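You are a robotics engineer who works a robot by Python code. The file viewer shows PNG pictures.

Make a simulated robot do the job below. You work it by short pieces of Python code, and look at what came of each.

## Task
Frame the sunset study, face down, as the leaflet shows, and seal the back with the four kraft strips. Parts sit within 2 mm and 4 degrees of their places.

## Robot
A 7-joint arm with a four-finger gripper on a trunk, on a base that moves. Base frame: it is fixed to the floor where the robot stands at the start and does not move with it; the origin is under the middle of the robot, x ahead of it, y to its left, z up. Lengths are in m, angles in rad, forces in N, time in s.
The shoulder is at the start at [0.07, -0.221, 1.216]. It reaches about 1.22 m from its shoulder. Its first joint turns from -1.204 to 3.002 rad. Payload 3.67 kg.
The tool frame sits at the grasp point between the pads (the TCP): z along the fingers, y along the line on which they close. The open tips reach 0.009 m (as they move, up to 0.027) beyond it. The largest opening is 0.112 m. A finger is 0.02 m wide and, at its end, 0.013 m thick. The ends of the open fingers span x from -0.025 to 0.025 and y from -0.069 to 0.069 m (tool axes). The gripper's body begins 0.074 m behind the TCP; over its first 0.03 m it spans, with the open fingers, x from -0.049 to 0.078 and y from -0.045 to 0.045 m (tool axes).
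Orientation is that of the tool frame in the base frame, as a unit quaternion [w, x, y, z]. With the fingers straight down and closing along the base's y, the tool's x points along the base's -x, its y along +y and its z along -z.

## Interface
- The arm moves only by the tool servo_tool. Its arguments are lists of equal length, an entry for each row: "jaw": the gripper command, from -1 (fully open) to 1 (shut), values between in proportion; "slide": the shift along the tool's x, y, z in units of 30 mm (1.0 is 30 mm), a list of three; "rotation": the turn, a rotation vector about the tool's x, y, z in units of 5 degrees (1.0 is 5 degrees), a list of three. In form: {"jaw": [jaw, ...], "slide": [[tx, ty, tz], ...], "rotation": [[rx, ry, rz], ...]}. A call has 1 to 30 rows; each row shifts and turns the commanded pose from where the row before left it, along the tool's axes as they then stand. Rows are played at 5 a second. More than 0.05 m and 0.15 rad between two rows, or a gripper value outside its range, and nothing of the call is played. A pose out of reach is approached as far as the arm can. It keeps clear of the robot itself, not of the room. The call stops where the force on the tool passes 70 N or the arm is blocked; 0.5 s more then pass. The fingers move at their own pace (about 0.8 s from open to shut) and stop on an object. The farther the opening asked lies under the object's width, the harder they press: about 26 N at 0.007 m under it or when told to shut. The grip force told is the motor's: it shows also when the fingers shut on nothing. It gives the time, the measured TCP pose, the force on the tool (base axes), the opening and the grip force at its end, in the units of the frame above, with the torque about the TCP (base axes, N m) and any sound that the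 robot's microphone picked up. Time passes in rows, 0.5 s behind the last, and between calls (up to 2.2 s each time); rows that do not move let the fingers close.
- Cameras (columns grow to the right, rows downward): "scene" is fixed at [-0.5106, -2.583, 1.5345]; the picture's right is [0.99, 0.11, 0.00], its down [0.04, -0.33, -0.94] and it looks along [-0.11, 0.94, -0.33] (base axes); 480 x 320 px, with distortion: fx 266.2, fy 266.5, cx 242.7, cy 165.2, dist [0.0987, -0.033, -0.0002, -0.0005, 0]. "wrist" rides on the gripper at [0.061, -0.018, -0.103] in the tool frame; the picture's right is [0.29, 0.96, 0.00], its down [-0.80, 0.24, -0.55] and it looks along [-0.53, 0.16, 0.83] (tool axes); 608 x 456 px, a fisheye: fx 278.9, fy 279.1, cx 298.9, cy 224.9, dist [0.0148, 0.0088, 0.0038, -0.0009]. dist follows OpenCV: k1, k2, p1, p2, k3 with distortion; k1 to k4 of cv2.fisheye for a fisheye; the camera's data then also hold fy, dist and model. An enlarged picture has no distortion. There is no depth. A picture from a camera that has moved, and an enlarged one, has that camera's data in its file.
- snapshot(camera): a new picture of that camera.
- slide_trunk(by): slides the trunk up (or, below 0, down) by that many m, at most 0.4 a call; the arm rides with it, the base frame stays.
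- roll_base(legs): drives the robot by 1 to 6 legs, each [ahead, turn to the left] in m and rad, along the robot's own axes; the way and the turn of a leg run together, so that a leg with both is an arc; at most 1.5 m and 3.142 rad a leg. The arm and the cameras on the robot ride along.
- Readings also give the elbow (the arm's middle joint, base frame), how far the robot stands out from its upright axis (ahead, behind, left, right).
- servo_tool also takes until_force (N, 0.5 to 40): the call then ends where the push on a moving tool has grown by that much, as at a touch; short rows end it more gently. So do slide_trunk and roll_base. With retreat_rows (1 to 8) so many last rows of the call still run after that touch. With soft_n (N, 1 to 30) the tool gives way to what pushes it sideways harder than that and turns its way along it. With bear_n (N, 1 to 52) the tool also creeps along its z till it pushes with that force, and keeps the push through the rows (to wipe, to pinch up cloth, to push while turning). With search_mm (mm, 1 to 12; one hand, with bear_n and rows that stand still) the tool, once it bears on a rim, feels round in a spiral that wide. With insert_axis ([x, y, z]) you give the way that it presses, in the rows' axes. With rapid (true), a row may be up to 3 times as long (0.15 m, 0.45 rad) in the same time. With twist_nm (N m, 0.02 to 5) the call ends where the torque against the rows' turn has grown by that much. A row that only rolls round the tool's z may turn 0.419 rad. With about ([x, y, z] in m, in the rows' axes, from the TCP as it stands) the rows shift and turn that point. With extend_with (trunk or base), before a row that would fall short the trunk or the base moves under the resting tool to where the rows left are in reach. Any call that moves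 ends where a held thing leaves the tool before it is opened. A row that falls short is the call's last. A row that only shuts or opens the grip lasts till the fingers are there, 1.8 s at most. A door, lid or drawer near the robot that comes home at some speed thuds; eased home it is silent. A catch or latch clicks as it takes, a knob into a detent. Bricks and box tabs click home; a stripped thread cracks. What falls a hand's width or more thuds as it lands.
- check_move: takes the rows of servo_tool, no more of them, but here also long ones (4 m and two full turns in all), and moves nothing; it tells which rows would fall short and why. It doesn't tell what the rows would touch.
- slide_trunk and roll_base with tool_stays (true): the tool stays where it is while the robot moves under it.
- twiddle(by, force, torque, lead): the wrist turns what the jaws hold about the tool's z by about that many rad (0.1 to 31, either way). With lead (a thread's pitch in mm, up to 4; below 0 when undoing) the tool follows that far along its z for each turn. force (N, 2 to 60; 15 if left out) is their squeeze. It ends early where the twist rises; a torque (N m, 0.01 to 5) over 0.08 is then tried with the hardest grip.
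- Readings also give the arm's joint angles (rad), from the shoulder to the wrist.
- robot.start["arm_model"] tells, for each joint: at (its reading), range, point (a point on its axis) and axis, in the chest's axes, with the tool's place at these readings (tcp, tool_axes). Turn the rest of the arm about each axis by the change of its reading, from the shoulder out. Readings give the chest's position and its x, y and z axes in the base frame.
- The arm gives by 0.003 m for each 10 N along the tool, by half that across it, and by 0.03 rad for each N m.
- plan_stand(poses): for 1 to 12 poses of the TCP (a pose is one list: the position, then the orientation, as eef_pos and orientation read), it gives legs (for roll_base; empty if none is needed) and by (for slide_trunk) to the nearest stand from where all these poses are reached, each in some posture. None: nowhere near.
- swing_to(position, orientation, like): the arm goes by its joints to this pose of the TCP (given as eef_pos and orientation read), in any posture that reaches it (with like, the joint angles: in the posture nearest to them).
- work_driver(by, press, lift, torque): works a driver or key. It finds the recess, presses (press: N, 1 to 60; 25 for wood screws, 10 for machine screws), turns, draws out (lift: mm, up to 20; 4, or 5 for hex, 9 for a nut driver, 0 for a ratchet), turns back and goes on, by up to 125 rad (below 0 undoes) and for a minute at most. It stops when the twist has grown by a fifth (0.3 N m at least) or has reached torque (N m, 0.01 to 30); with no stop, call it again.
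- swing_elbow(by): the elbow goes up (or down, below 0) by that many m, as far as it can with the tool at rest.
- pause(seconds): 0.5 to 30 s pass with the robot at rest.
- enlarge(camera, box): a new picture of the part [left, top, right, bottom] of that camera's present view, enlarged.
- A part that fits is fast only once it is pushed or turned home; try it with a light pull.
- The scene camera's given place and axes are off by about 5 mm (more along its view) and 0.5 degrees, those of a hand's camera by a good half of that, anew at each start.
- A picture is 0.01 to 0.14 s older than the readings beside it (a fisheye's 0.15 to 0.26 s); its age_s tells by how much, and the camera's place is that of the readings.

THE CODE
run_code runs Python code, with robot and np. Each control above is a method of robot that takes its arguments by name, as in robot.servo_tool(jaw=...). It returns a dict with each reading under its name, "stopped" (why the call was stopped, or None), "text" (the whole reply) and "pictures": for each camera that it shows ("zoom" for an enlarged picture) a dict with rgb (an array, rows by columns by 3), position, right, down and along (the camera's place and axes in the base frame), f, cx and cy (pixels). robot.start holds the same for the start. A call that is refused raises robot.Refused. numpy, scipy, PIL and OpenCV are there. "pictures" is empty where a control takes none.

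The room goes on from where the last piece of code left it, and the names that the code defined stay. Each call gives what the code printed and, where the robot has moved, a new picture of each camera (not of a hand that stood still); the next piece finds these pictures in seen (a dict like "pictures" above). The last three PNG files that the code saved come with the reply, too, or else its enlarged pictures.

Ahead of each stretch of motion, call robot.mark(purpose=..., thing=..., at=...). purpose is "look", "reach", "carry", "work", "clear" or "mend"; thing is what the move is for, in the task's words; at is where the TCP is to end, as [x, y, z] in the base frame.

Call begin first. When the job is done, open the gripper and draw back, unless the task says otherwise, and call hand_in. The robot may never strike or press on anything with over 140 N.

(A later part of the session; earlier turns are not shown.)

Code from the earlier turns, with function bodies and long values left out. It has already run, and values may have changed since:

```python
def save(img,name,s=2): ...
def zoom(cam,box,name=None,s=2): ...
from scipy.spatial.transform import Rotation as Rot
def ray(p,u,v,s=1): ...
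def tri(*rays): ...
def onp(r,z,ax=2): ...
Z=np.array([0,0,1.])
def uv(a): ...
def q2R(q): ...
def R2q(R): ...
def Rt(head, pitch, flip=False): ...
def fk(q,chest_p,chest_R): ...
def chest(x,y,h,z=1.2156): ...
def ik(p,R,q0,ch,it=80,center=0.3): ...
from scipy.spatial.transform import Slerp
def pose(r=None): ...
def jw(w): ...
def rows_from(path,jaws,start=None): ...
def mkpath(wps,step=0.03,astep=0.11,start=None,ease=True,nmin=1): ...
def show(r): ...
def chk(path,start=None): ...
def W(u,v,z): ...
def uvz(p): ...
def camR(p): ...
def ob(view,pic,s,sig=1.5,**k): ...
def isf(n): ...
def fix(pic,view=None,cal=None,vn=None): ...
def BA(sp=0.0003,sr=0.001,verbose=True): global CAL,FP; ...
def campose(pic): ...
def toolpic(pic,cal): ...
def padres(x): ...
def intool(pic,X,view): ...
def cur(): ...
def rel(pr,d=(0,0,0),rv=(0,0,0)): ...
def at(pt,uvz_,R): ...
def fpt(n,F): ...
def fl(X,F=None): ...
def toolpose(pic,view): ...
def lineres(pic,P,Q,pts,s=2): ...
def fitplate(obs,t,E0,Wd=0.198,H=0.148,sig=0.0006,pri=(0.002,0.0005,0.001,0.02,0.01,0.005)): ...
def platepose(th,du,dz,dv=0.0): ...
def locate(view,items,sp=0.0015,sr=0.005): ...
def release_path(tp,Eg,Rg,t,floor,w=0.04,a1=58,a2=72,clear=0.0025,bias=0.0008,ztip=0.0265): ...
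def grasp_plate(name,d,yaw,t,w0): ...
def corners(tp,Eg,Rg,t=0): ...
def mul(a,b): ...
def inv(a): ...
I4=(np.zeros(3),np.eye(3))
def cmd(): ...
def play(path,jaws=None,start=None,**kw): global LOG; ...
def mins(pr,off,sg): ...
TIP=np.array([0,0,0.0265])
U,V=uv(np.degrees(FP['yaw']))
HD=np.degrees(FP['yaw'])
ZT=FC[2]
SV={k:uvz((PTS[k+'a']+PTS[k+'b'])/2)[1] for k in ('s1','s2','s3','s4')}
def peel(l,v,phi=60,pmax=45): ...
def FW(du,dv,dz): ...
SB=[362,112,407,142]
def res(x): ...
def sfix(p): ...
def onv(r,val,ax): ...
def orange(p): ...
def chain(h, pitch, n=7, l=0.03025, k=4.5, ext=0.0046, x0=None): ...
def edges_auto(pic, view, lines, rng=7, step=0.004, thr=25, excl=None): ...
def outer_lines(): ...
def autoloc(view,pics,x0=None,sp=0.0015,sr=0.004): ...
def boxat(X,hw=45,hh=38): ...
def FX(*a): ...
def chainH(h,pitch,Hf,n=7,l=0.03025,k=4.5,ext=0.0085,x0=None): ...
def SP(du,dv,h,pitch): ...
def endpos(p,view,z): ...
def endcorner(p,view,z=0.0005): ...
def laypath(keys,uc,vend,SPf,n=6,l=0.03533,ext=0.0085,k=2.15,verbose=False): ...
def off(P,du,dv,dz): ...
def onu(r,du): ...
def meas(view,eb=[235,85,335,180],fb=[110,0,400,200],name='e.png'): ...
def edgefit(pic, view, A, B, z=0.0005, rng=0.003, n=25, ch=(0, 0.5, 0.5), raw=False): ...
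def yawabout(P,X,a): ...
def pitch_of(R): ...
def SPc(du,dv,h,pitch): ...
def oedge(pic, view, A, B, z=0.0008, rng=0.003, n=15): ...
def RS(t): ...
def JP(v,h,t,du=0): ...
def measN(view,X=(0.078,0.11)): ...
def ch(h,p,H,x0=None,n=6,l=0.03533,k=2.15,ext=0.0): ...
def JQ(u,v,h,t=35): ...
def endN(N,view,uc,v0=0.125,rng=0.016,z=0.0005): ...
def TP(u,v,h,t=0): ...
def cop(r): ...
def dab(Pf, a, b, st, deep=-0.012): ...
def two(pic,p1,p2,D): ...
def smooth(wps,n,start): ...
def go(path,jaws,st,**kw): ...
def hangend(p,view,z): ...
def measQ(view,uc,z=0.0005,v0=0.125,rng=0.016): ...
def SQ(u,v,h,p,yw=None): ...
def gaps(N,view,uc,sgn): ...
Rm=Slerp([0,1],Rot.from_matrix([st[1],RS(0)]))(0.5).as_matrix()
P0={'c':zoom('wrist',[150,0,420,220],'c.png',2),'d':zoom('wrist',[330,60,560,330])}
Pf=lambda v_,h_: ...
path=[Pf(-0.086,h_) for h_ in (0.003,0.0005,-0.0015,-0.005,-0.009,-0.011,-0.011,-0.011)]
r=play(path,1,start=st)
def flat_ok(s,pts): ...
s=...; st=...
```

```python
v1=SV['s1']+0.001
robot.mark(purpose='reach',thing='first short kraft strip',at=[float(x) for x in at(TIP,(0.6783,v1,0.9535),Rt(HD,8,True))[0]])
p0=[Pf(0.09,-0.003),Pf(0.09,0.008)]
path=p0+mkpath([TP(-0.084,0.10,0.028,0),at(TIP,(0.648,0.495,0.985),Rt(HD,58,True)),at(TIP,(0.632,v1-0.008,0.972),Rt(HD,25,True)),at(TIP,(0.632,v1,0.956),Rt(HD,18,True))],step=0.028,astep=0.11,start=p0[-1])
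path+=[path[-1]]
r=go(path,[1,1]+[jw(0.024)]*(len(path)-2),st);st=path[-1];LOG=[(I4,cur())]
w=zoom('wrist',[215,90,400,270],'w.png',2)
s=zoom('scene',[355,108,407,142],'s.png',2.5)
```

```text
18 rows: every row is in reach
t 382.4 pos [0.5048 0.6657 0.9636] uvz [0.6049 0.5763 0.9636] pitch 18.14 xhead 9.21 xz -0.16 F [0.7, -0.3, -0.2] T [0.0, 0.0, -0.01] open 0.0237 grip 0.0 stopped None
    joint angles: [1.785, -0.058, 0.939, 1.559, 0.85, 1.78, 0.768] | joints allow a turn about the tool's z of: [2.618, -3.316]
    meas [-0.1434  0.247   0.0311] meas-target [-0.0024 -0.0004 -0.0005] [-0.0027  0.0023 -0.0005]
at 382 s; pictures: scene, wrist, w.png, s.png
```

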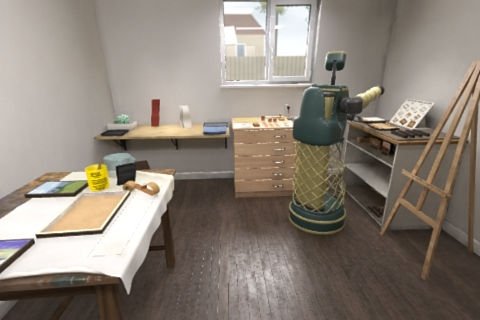

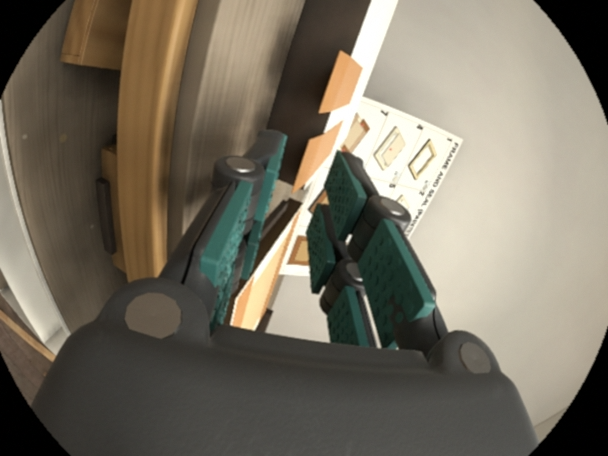

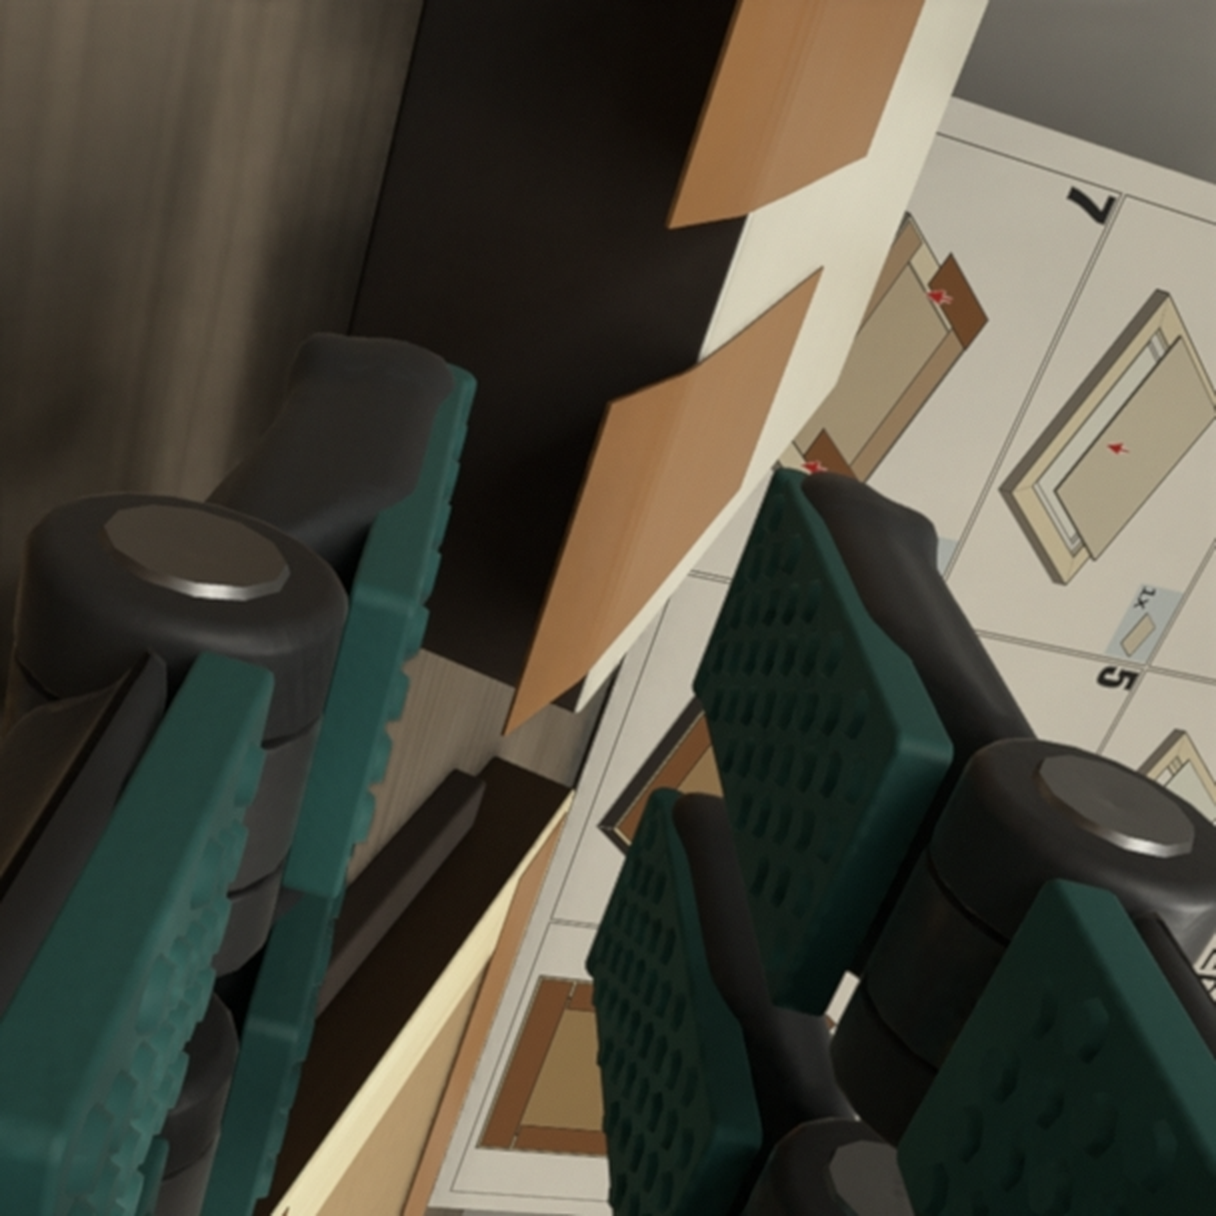

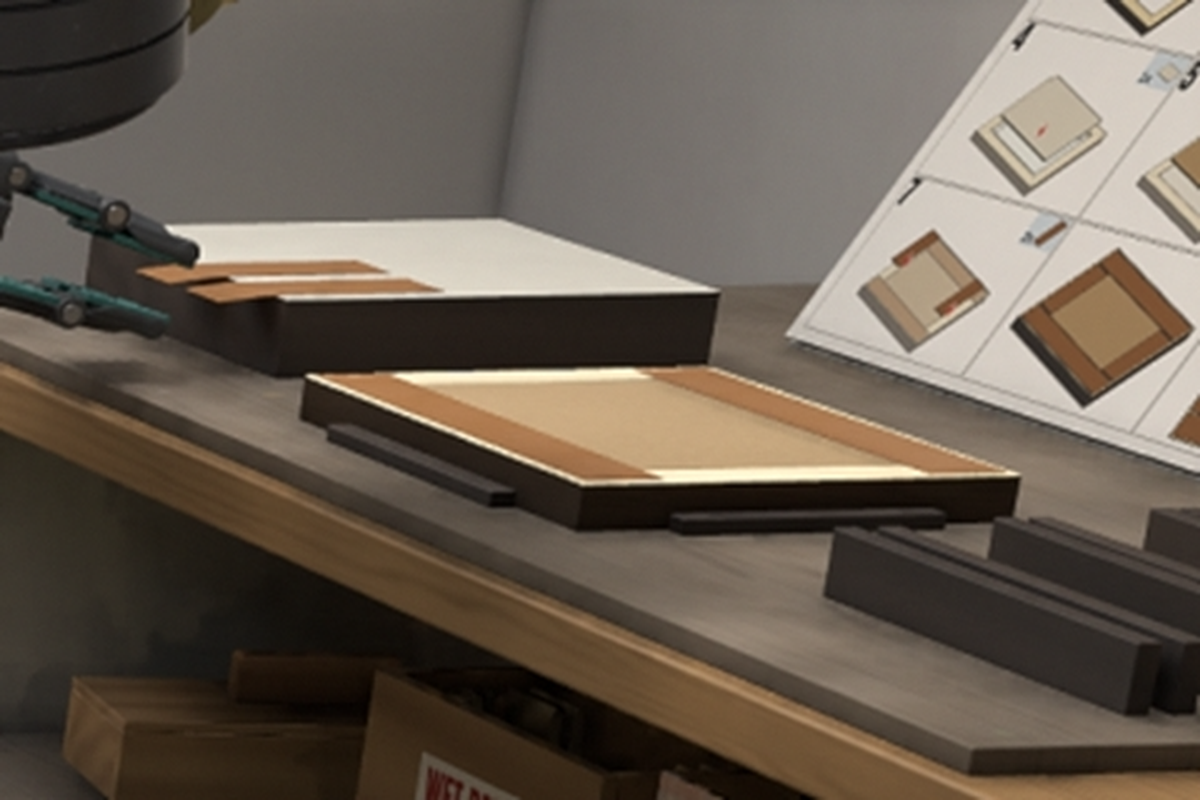

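```python
a,b=two(w,(607,403),(503,737),V*0.036);print(a,b)
g=fix(w);print(uvz(onv(ray(g,607,403,2),0.6525,U)),uvz(onv(ray(g,503,737,2),0.6525,U)),uvz(onv(ray(g,697,365,2),0.6827,U)))
v1=float((a[1]+b[1])/2)
assert abs(v1-SV['s1'])<0.004
G1=at(TIP,(0.6788,v1,0.9535),Rt(HD,8,True))
path=mkpath([at(TIP,(0.650,v1,0.9535),Rt(HD,11,True)),G1],step=0.008,astep=0.05,start=st)
r=go(path,jw(0.024),st,until_force=5);st=path[-1]
w=zoom('wrist',[215,90,400,270],'w0.png',2)
if not r['stopped']:
    r=play([st]*3,1,start=st)
s=zoom('scene',[350,108,390,135],'s.png',2.5)
```

```text
[0.6544 0.5959 0.9482] [0.6545 0.5599 0.9486]
[0.6525 0.5964 0.9486] [0.6525 0.5609 0.949 ] [0.6827 0.5955 0.9507]
9 rows: every row is in reach
t 385.0 pos [0.5476 0.6731 0.958 ] uvz [0.6483 0.5768 0.958 ] pitch 8.01 xhead 9.50 xz -0.20 F [0.7, -1.0, 1.0] T [0.02, -0.01, 0.01] open 0.0237 grip 0.0 stopped None
    joint angles: [1.773, -0.086, 0.826, 1.491, 0.744, 1.794, 0.791] | joints allow a turn about the tool's z of: [3.491, -2.618]
    meas [-0.0982  0.2472  0.0243] meas-target [-0.003  -0.0008 -0.0002] [-0.0046  0.0013  0.0031]
t 386.2 pos [0.5478 0.6732 0.9575] uvz [0.6485 0.5768 0.9575] pitch 8.01 xhead 9.50 xz -0.20 F [0.6, -0.7, -0.4] T [-0.03, -0.01, 0.0] open 0.0001 grip 20.4 stopped None
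    mean force: [0.14, 0.03, -0.03] | joint angles: [1.773, -0.086, 0.826, 1.491, 0.744, 1.792, 0.789] | joints allow a turn about the tool's z of: [3.491, -2.618]
    meas [-0.098   0.2473  0.0238] meas-target [-0.0028 -0.0007 -0.0007] [-0.0048  0.0016  0.0032]
at 386 s; pictures: scene, wrist, w0.png, s.png
```

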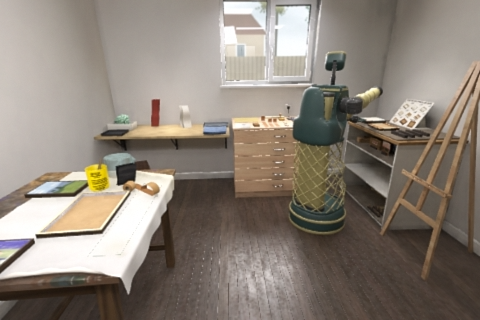

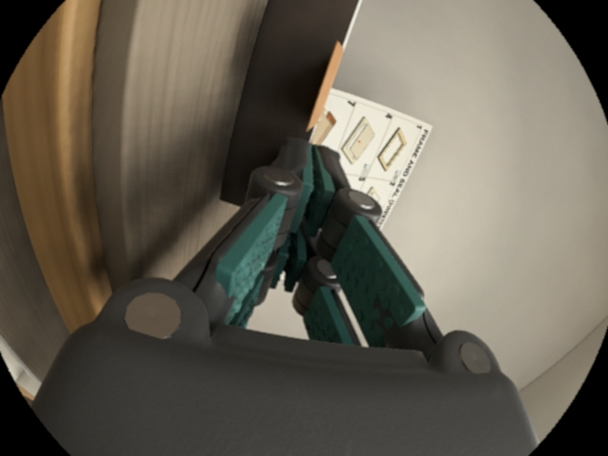

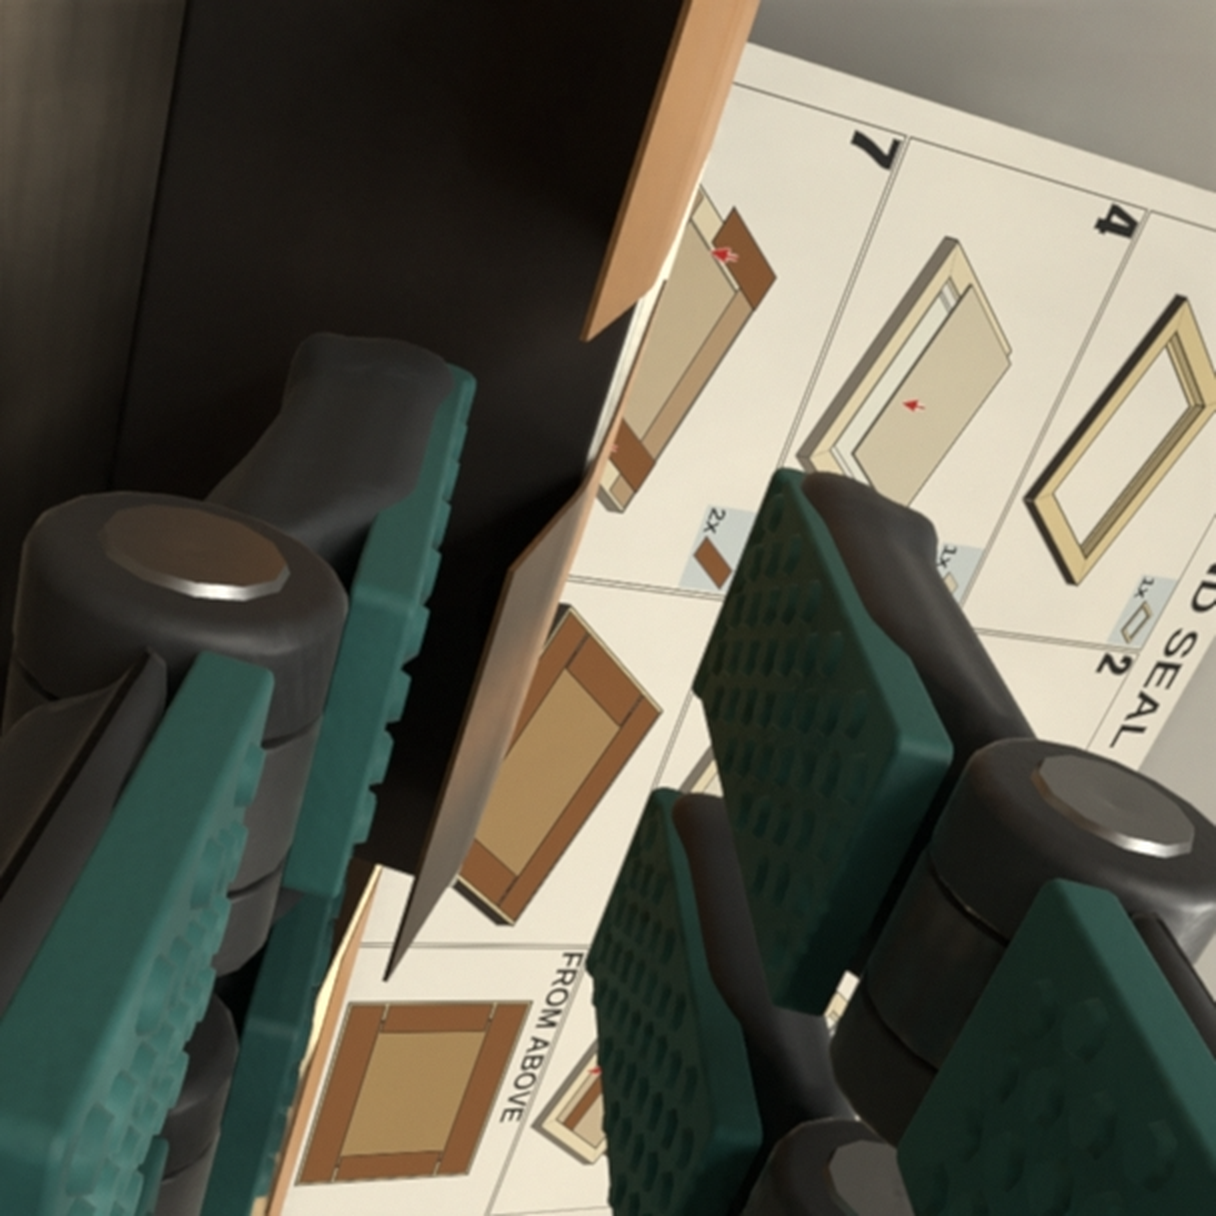

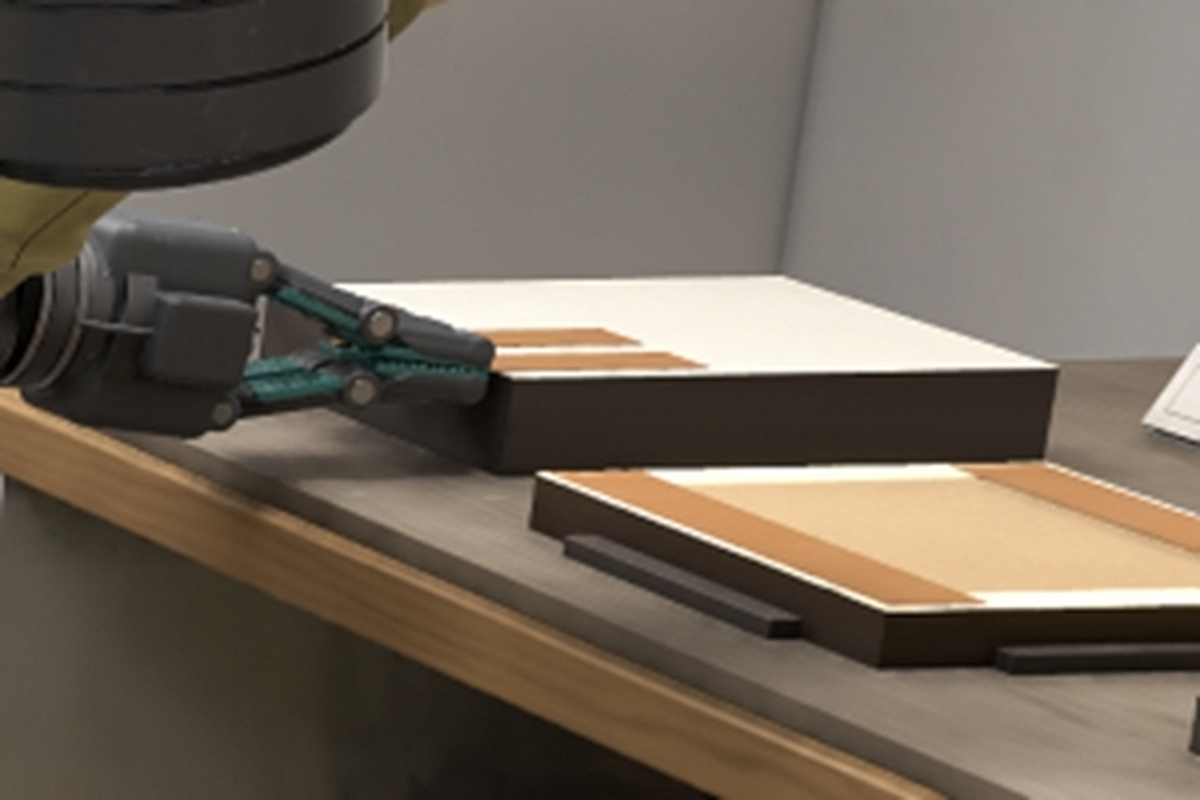

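```python
def SS(u,v,h,p,yw=0.0): return at(TIP,FW(u,v,h),Rot.from_rotvec(Z*yw).as_matrix()@Rt(HD,p,True))
robot.mark(purpose='carry',thing='first short kraft strip',at=[float(x) for x in SS(-0.028,-0.103,0.025,35)[0]])
path=[off(st,0,0,0.002),off(st,0.0002,0,0.005),off(st,0.001,0,0.009),off(st,0.003,0,0.013)]
r=play(path,1,start=st,until_force=9)
s=zoom('scene',[355,105,390,130],'s0.png',2.5)
if not r['stopped']:
    st=path[-1]
    p1=mkpath([peel(0.035,v1),peel(0.07,v1),at(TIP,(0.722,v1,1.035),Rt(HD,50,True)),at(TIP,(0.728,v1-0.004,1.052),Rt(HD,54,True))],step=0.012,astep=0.08,start=st,ease=False)
    p2=mkpath([at(TIP,(0.745,0.53,1.064),Rt(HD,60,True)),SS(0.05,-0.091,0.106,70)],step=0.03,astep=0.08,start=p1[-1])
    path=p1+p2+[p2[-1]]*2
    r=go(path,1,st);st=path[-1]
    s=zoom('scene',[385,110,412,136],'s.png',2.5)
    S0={'f':zoom('wrist',[100,20,400,280],'f.png',2)}
```

```text
t 387.6 pos [0.5513 0.6732 0.9705] uvz [0.652  0.5763 0.9705] pitch 7.96 xhead 9.56 xz -0.26 F [0.8, 0.8, 0.1] T [-0.02, 0.0, 0.04] open 0.0001 grip 19.7 stopped None
    joint angles: [1.792, -0.079, 0.833, 1.501, 0.747, 1.791, 0.78] | joints allow a turn about the tool's z of: [3.491, -2.618]
    meas [-0.0956  0.2472  0.0371] meas-target [-0.0034 -0.0008 -0.0004] [-0.0048  0.0005  0.0058]
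28 rows: every row is in reach
t 393.4 pos [0.739  0.3609 1.0646] uvz [0.7872 0.2379 1.0646] pitch 69.91 xhead 9.20 xz -0.15 F [-0.5, -0.3, -0.1] T [-0.01, 0.0, -0.01] open 0.0001 grip 20.4 stopped None
    mean force: [0.02, 0.25, -0.18] | joint angles: [1.93, 0.883, 1.22, 1.895, 1.41, 1.457, 0.073] | joints allow a turn about the tool's z of: [2.967, -2.967]
    meas [ 0.0371 -0.0918  0.1315] meas-target [-0.0039 -0.0008  0.0006] [-0.0022 -0.0007 -0.0005]
at 393 s; pictures: scene, wrist, s0.png, s.png, f.png
```

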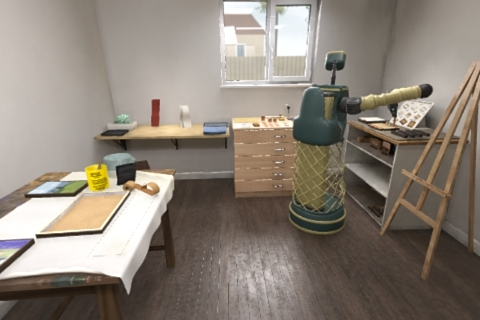

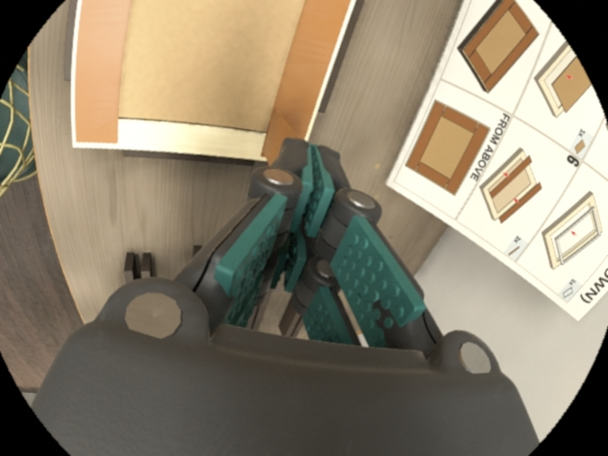

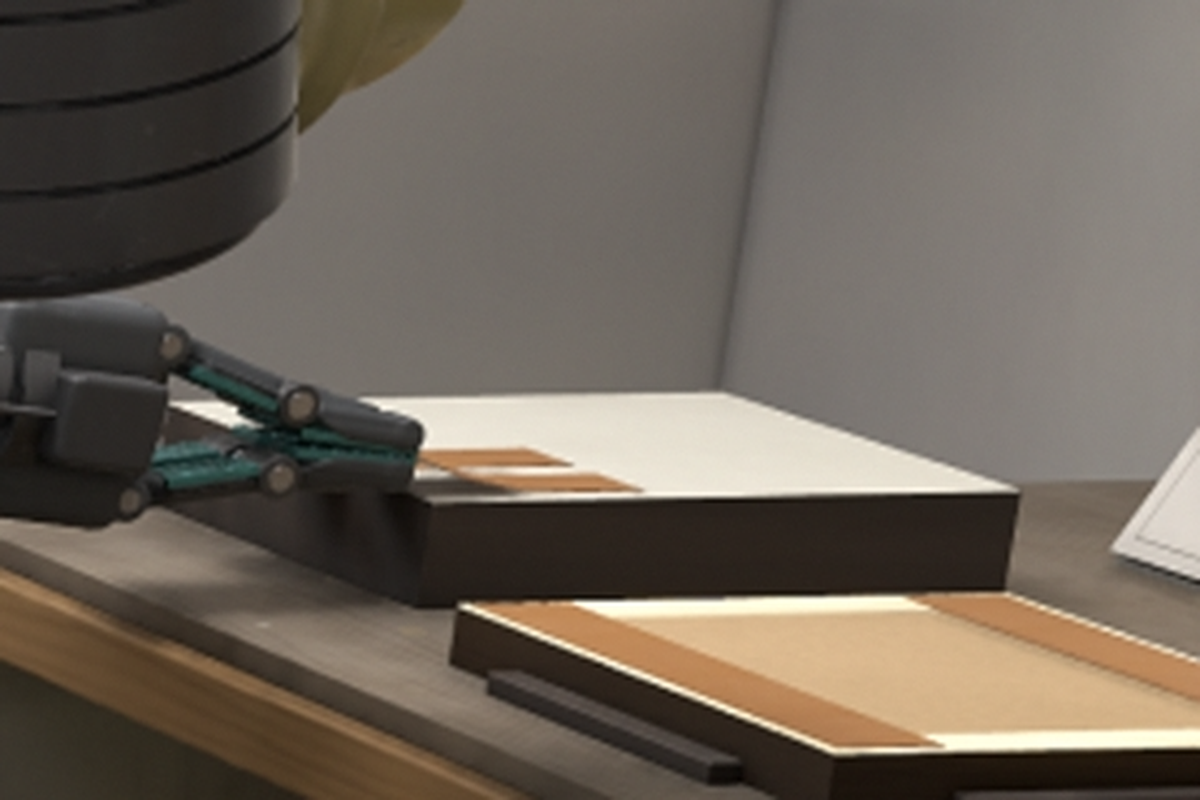

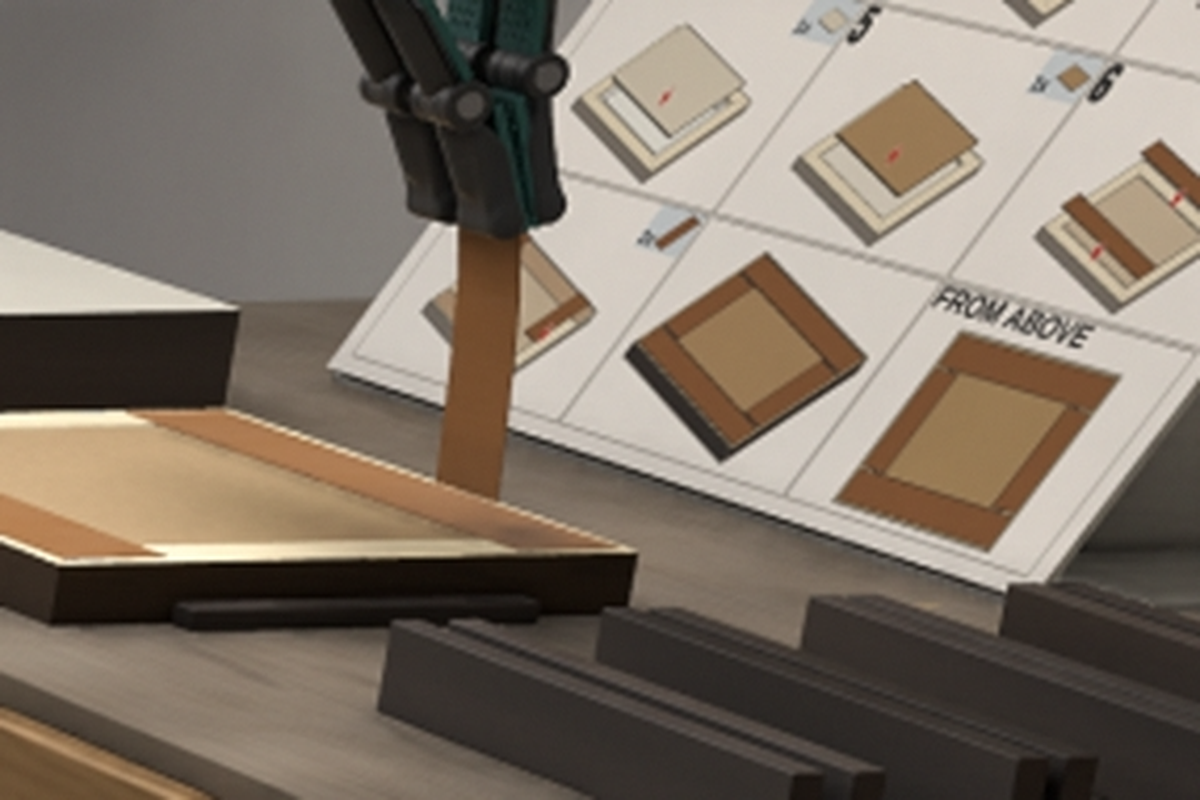

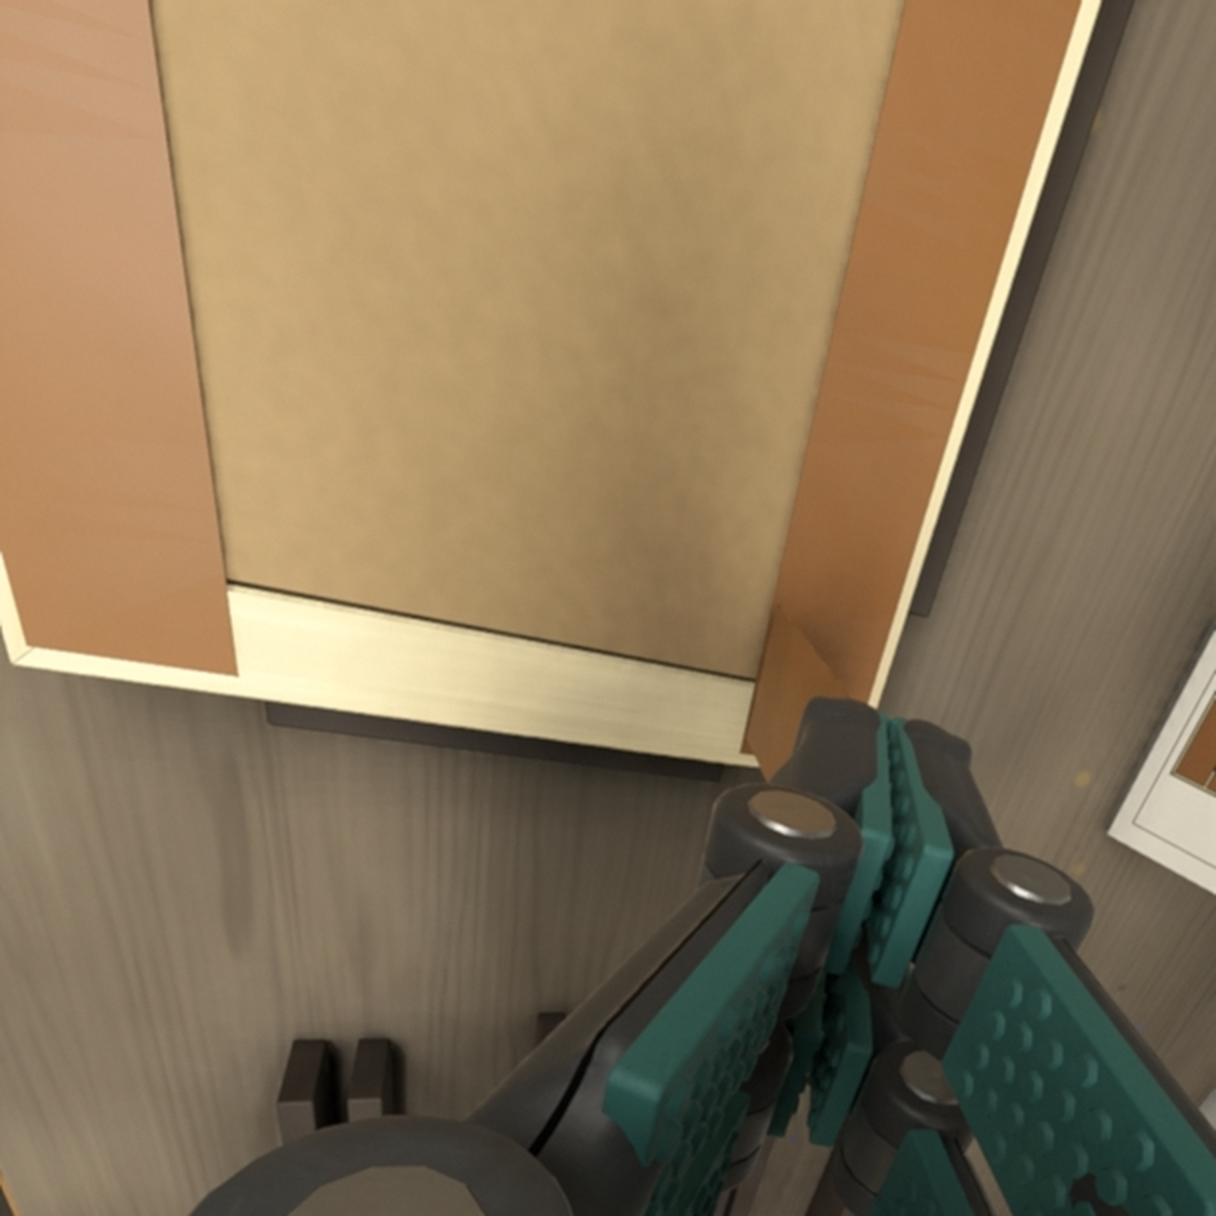

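```python
w=robot.snapshot(camera='wrist')['pictures']['wrist']
from PIL import Image
Image.fromarray(w['rgb']).resize((1216,912)).save('w.png')
z1=zoom('wrist',[100,20,400,280],'z1.png',1)
z2=zoom('scene',SB,'z2.png',1)
print(SB)
print(cur())
print(st)
```

```text
[362, 112, 407, 142]
(array([0.7366, 0.3607, 1.0642]), array([[-0.1596,  0.9273,  0.3386],
       [ 0.9872,  0.1507,  0.0527],
       [-0.0022,  0.3427, -0.9394]]))
(array([0.7403, 0.3621, 1.0635]), array([[-0.1601,  0.9276,  0.3376],
       [ 0.9871,  0.1504,  0.0548],
       [ 0.    ,  0.342 , -0.9397]]))
at 393 s; pictures: w.png, z1.png, z2.png
```

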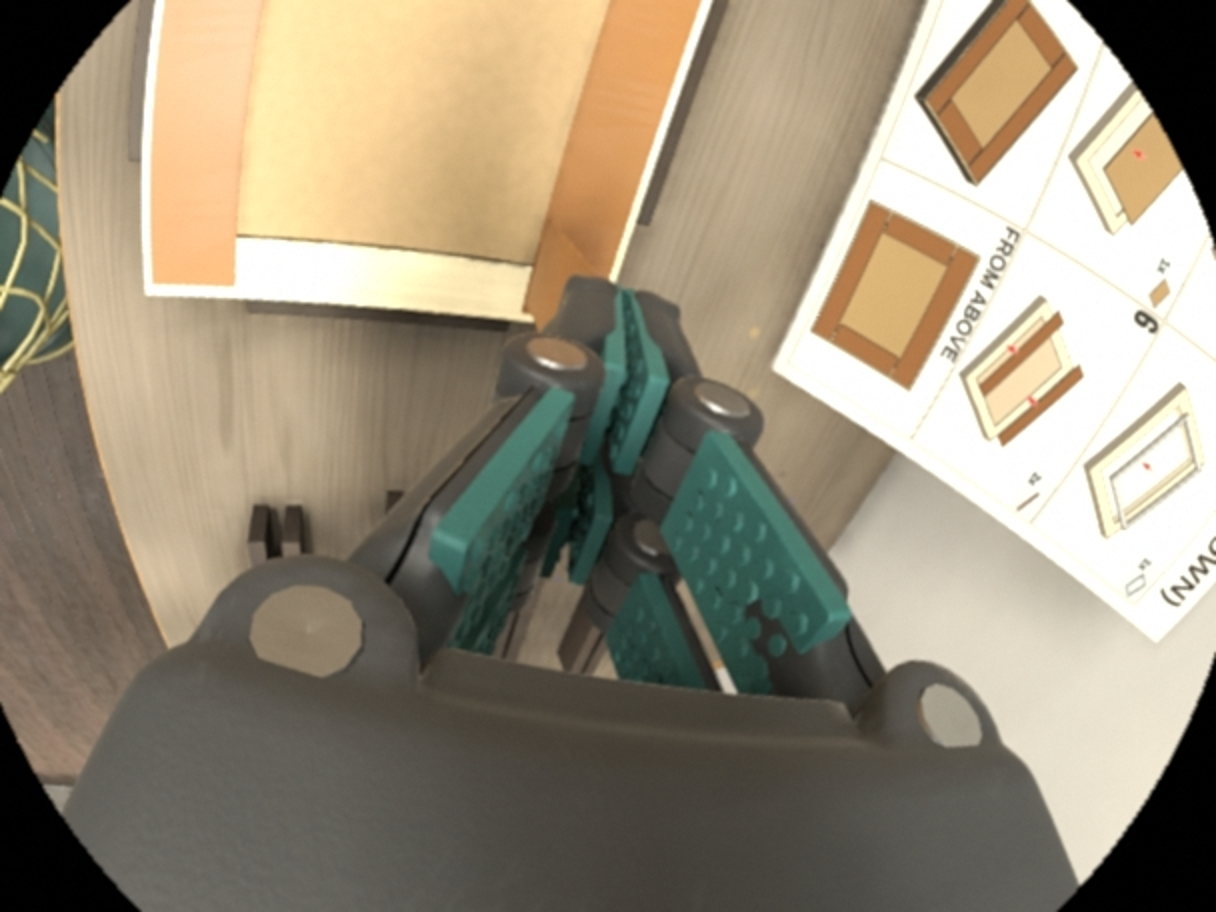

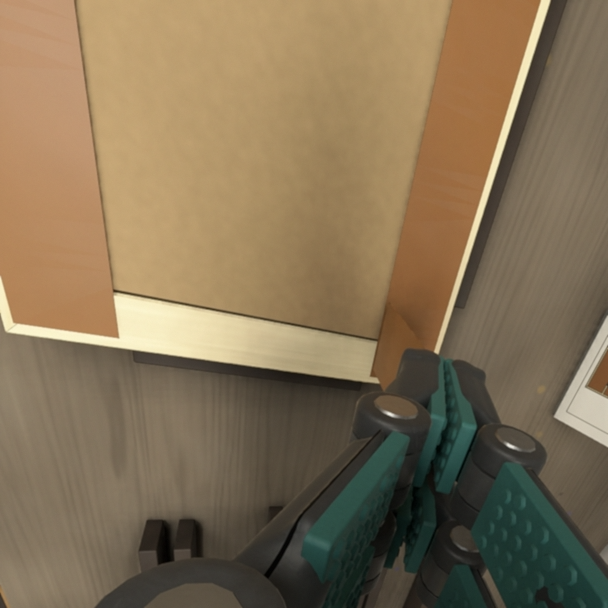

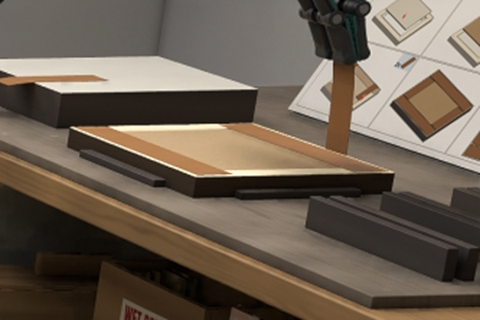

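```python
tp=autoloc('S0',[z1])
z3=zoom('wrist',[240,90,330,180],'z3.png',2)
z4=zoom('scene',[386,114,402,130],'z4.png',2)
print(fl(st[0]+st[1]@TIP))
```

```text
autoloc [('o_fl__o_fh', 39, 39, 0.03), ('o_nl__o_fl', 42, 42, 0.03)]
 true-meas [ 0.0015 -0.      0.0008] [-0.0017 -0.0039 -0.0023] tip [ 0.0477 -0.0919  0.1075] x axis [ 0.0028  1.     -0.0039]
[ 0.05  -0.091  0.106]
at 393 s; pictures: z3.png, z4.png
```

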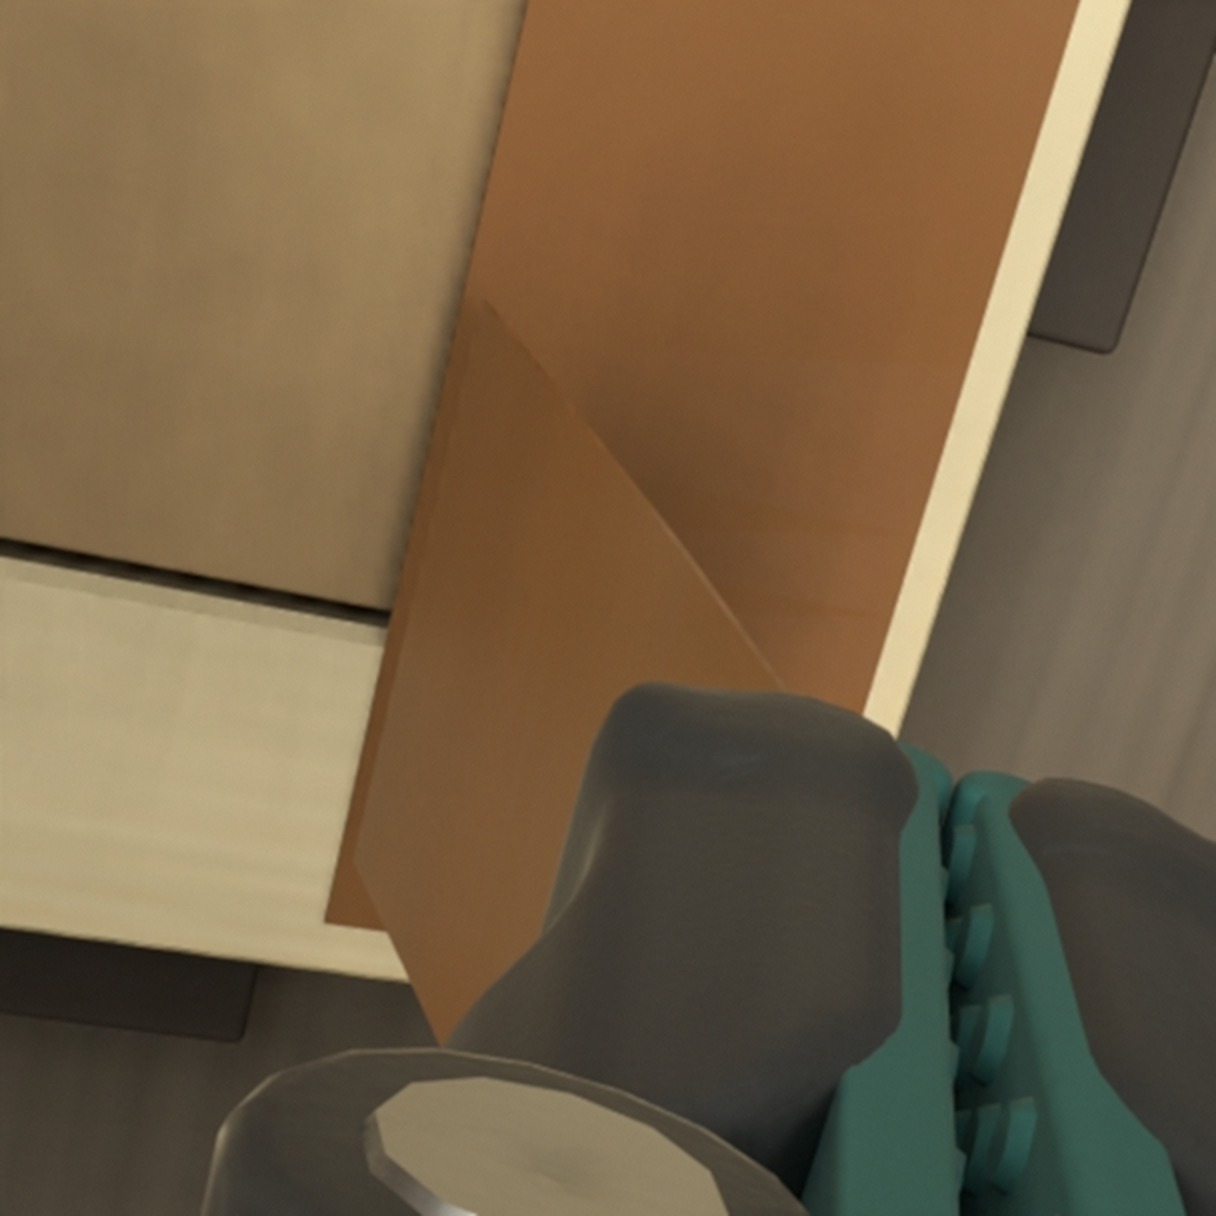

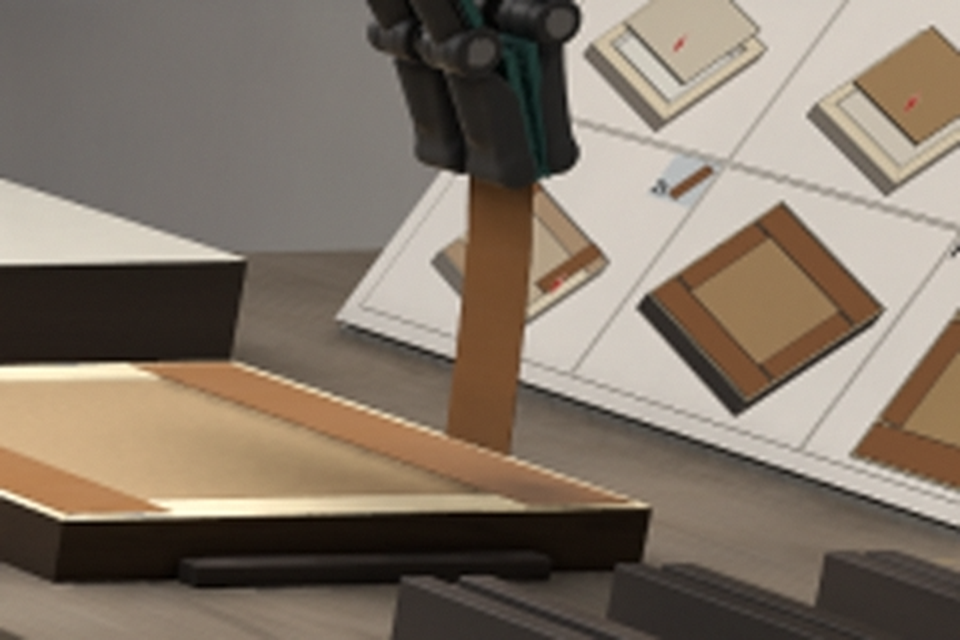

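```python
def two2(pic,view,p1,p2,D,s=2):
    g=fix(pic,view);o,d1=ray(g,*p1,s);o,d2=ray(g,*p2,s);t=np.linalg.lstsq(np.c_[d1,-d2],D,rcond=None)[0];return fl(o+t[0]*d1),fl(o+t[1]*d2)
print(two2(z3,'S0',(484,298),(354,862),V*0.036))
g=fix(z3,'S0')
print('long strip corner',fl(onp(ray(g,326,922,2),ZT+0.0005)), fl(onp(ray(g,527,0,2),ZT+0.0005)))
for k in [2.15,4.5,6]:
    for l,ext in [(0.0285,0.0065),(0.028,0.008)]:
        a,sp,N=chainH(0.2,70,0,n=3,l=l,k=k,ext=ext);print(k,l,np.degrees(a).round(0),round(sp,4),'drop',round(ext*np.sin(np.radians(70))+l*np.sin(a).sum(),4))
```

```text
(array([ 0.0556, -0.0735,  0.0173]), array([ 0.0556, -0.1095,  0.0173]))
long strip corner [ 0.0602 -0.1207  0.0005] [ 0.0596 -0.0594  0.0005]
2.15 0.0285 [82. 86. 87.] 0.0096 drop 0.0912
2.15 0.028 [82. 86. 87.] 0.01 drop 0.0912
4.5 0.0285 [79. 82. 83.] 0.0147 drop 0.0907
4.5 0.028 [79. 82. 83.] 0.015 drop 0.0906
6 0.0285 [78. 81. 82.] 0.0168 drop 0.0903
6 0.028 [78. 81. 82.] 0.0171 drop 0.0902
at 393 s; pictures: none, as the robot has not moved
```

```python
KS=dict(n=3,l=0.0285,k=2.15,ext=0.0058)
for pit in [40,50]:
    a=None
    for h in [0.1,0.088,0.086,0.085,0.084,0.082,0.08,0.075,0.07,0.065,0.06,0.055,0.05,0.045,0.04,0.035,0.03,0.025,0.02]:
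        o=[]
        for H in [0,0.3,-0.2]:
            a,sp,N=chainH(h,pit,H,**KS);o.append('%s sp %.4f N %.2f'%(np.degrees(a).round(0),sp,N))
        print(pit,h,' | '.join(o))
```

```text
40 0.1 [71. 80. 82.] sp 0.0229 N -0.00 | [65. 69. 67.] sp 0.0375 N 0.00 | [75. 87. 92.] sp 0.0124 N 0.00
40 0.088 [71. 80. 82.] sp 0.0229 N 0.00 | [65. 69. 67.] sp 0.0375 N -0.00 | [74. 86. 91.] sp 0.0137 N 0.38
40 0.086 [69. 77. 78.] sp 0.0269 N 0.31 | [65. 69. 67.] sp 0.0375 N -0.00 | [68. 77. 80.] sp 0.0265 N 1.14
40 0.085 [67. 75. 75.] sp 0.0305 N 0.50 | [65. 69. 67.] sp 0.0375 N -0.00 | [67. 75. 75.] sp 0.0303 N 1.18
40 0.084 [66. 72. 71.] sp 0.0336 N 0.62 | [65. 69. 67.] sp 0.0375 N -0.00 | [66. 73. 72.] sp 0.0335 N 1.20
40 0.082 [64. 69. 66.] sp 0.0387 N 0.76 | [65. 69. 66.] sp 0.0388 N 0.07 | [64. 69. 66.] sp 0.0387 N 1.22
40 0.08 [63. 66. 61.] sp 0.0430 N 0.85 | [63. 65. 61.] sp 0.0430 N 0.26 | [63. 66. 61.] sp 0.0430 N 1.24
40 0.075 [60. 59. 51.] sp 0.0513 N 0.97 | [59. 59. 52.] sp 0.0514 N 0.54 | [60. 59. 51.] sp 0.0512 N 1.26
40 0.07 [57. 54. 43.] sp 0.0577 N 1.05 | [56. 53. 44.] sp 0.0579 N 0.71 | [58. 54. 42.] sp 0.0575 N 1.28
40 0.065 [55. 49. 35.] sp 0.0628 N 1.11 | [54. 48. 37.] sp 0.0631 N 0.83 | [56. 49. 35.] sp 0.0626 N 1.29
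40 0.06 [53. 44. 29.] sp 0.0671 N 1.16 | [52. 44. 30.] sp 0.0674 N 0.92 | [54. 44. 28.] sp 0.0668 N 1.31
40 0.055 [51. 40. 23.] sp 0.0707 N 1.20 | [50. 39. 24.] sp 0.0710 N 1.00 | [52. 40. 22.] sp 0.0703 N 1.33
40 0.05 [49. 36. 17.] sp 0.0737 N 1.24 | [47. 35. 18.] sp 0.0741 N 1.07 | [50. 36. 16.] sp 0.0733 N 1.35
40 0.045 [47. 32. 11.] sp 0.0762 N 1.28 | [45. 31. 13.] sp 0.0767 N 1.14 | [48. 32. 10.] sp 0.0757 N 1.37
40 0.04 [45. 28.  6.] sp 0.0782 N 1.32 | [43. 27.  7.] sp 0.0788 N 1.20 | [46. 28.  5.] sp 0.0778 N 1.39
40 0.035 [43. 24.  1.] sp 0.0799 N 1.36 | [41. 23.  2.] sp 0.0805 N 1.27 | [44. 24.  0.] sp 0.0795 N 1.44
40 0.03 [38. 18.  0.] sp 0.0825 N 1.61 | [38. 18.  0.] sp 0.0826 N 1.46 | [39. 17. -0.] sp 0.0824 N 1.71
40 0.025 [33. 12.  0.] sp 0.0848 N 1.87 | [32. 12.  0.] sp 0.0849 N 1.75 | [33. 11.  0.] sp 0.0847 N 1.95
40 0.02 [28.  6.  0.] sp 0.0865 N 2.09 | [27.  6. -0.] sp 0.0866 N 2.01 | [28.  6.  0.] sp 0.0864 N 2.15
50 0.1 [75. 82. 83.] sp 0.0185 N -0.00 | [69. 71. 69.] sp 0.0333 N 0.00 | [79. 89. 94.] sp 0.0080 N -0.00
50 0.088 [74. 80. 81.] sp 0.0211 N 0.27 | [69. 71. 69.] sp 0.0333 N -0.00 | [72. 81. 83.] sp 0.0205 N 1.38
50 0.086 [70. 75. 73.] sp 0.0293 N 0.70 | [69. 71. 69.] sp 0.0333 N -0.00 | [70. 75. 73.] sp 0.0292 N 1.36
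50 0.085 [69. 72. 70.] sp 0.0323 N 0.79 | [69. 71. 69.] sp 0.0333 N -0.00 | [69. 73. 70.] sp 0.0323 N 1.35
50 0.084 [68. 70. 67.] sp 0.0350 N 0.85 | [68. 70. 67.] sp 0.0350 N 0.09 | [68. 71. 67.] sp 0.0349 N 1.35
50 0.082 [67. 67. 62.] sp 0.0395 N 0.93 | [66. 67. 62.] sp 0.0396 N 0.31 | [67. 67. 61.] sp 0.0395 N 1.35
50 0.08 [65. 64. 57.] sp 0.0434 N 0.99 | [65. 64. 58.] sp 0.0435 N 0.45 | [66. 65. 57.] sp 0.0433 N 1.35
50 0.075 [63. 58. 48.] sp 0.0511 N 1.08 | [62. 58. 49.] sp 0.0513 N 0.68 | [63. 58. 47.] sp 0.0509 N 1.35
50 0.07 [60. 53. 39.] sp 0.0571 N 1.15 | [59. 52. 41.] sp 0.0574 N 0.82 | [61. 53. 39.] sp 0.0568 N 1.36
50 0.065 [58. 48. 32.] sp 0.0620 N 1.20 | [57. 47. 33.] sp 0.0624 N 0.93 | [59. 48. 31.] sp 0.0616 N 1.37
50 0.06 [56. 43. 26.] sp 0.0660 N 1.24 | [55. 43. 27.] sp 0.0665 N 1.01 | [57. 44. 25.] sp 0.0656 N 1.39
50 0.055 [54. 39. 19.] sp 0.0694 N 1.28 | [53. 39. 21.] sp 0.0700 N 1.09 | [55. 40. 18.] sp 0.0690 N 1.40
50 0.05 [52. 35. 14.] sp 0.0723 N 1.32 | [50. 34. 15.] sp 0.0729 N 1.16 | [53. 35. 13.] sp 0.0718 N 1.42
50 0.045 [50. 31.  8.] sp 0.0747 N 1.36 | [48. 30. 10.] sp 0.0753 N 1.23 | [51. 31.  7.] sp 0.0741 N 1.44
50 0.04 [48. 27.  3.] sp 0.0766 N 1.40 | [46. 26.  5.] sp 0.0774 N 1.29 | [50. 27.  2.] sp 0.0760 N 1.47
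50 0.035 [45. 22.  0.] sp 0.0790 N 1.56 | [44. 22.  0.] sp 0.0791 N 1.37 | [45. 21.  0.] sp 0.0789 N 1.68
50 0.03 [39. 15.  0.] sp 0.0818 N 1.85 | [39. 16. -0.] sp 0.0819 N 1.70 | [40. 15. -0.] sp 0.0817 N 1.95
50 0.025 [34.  9.  0.] sp 0.0840 N 2.09 | [33. 10.  0.] sp 0.0841 N 1.98 | [35.  9.  0.] sp 0.0839 N 2.17
50 0.02 [29.  4.  0.] sp 0.0856 N 2.32 | [28.  4. -0.] sp 0.0857 N 2.23 | [29.  3. -0.] sp 0.0855 N 2.37
at 393 s; pictures: none, as the robot has not moved
```

```python
OFF=np.array([0.0023,0.0005,-0.0012])
def ST(u,v,h,p,yw=0.0): return SS(u+OFF[0],v+OFF[1],h+OFF[2],p,yw)
vv=-0.103
robot.mark(purpose='carry',thing='short kraft strip',at=[float(x) for x in ST(-0.028,vv,0.027,40)[0]])
p1=mkpath([ST(0.056,-0.099,0.099,54),ST(0.0565,vv,0.090,41)],step=0.02,astep=0.09,start=st,ease=False)
keys=[(0.054,0.0885),(0.048,0.087),(0.0405,0.085),(0.0325,0.083),(0.025,0.080),(0.017,0.076),(0.009,0.071),(0.002,0.065),(-0.004,0.059),(-0.007,0.056),(-0.008,0.055),(-0.008,0.055),(-0.008,0.055)]
path=p1+[ST(u,vv,h,40) for u,h in keys]
print(len(path))
r=go(path,1,st);st=path[-1];print(r['stopped'],r['wrist_force'],r['gripper_opening'] if 'gripper_opening' in r else '')
S1={}
S1['f']=zoom('wrist',[150,0,450,260],'z1.png',1)
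S1['e']=zoom('wrist',boxat(FX(0.057,vv,0),45,45),'z3.png',2)
z4=zoom('scene',[378,114,402,134],'z4.png',2)
```

```text
19
19 rows: every row is in reach
t 397.3 pos [0.6737 0.3378 1.0036] uvz [0.7191 0.2256 1.0036] pitch 40.03 xhead 9.62 xz 0.08 F [-0.6, -0.1, 0.3] T [0.0, 0.0, -0.02] open 0.0001 grip 20.1 stopped None
    mean force: [-0.18, 0.14, -0.14] | joint angles: [1.878, 0.813, 1.052, 2.211, 0.787, 1.63, 0.534] | joints allow a turn about the tool's z of: [2.967, -4.363]
    meas [-0.0282 -0.1033  0.0697] meas-target [-0.0022 -0.0008 -0.0011] [0.0023 0.0019 0.0052]
None [-0.6, -0.1, 0.3]
at 397 s; pictures: scene, wrist, z1.png, z3.png, z4.png
```

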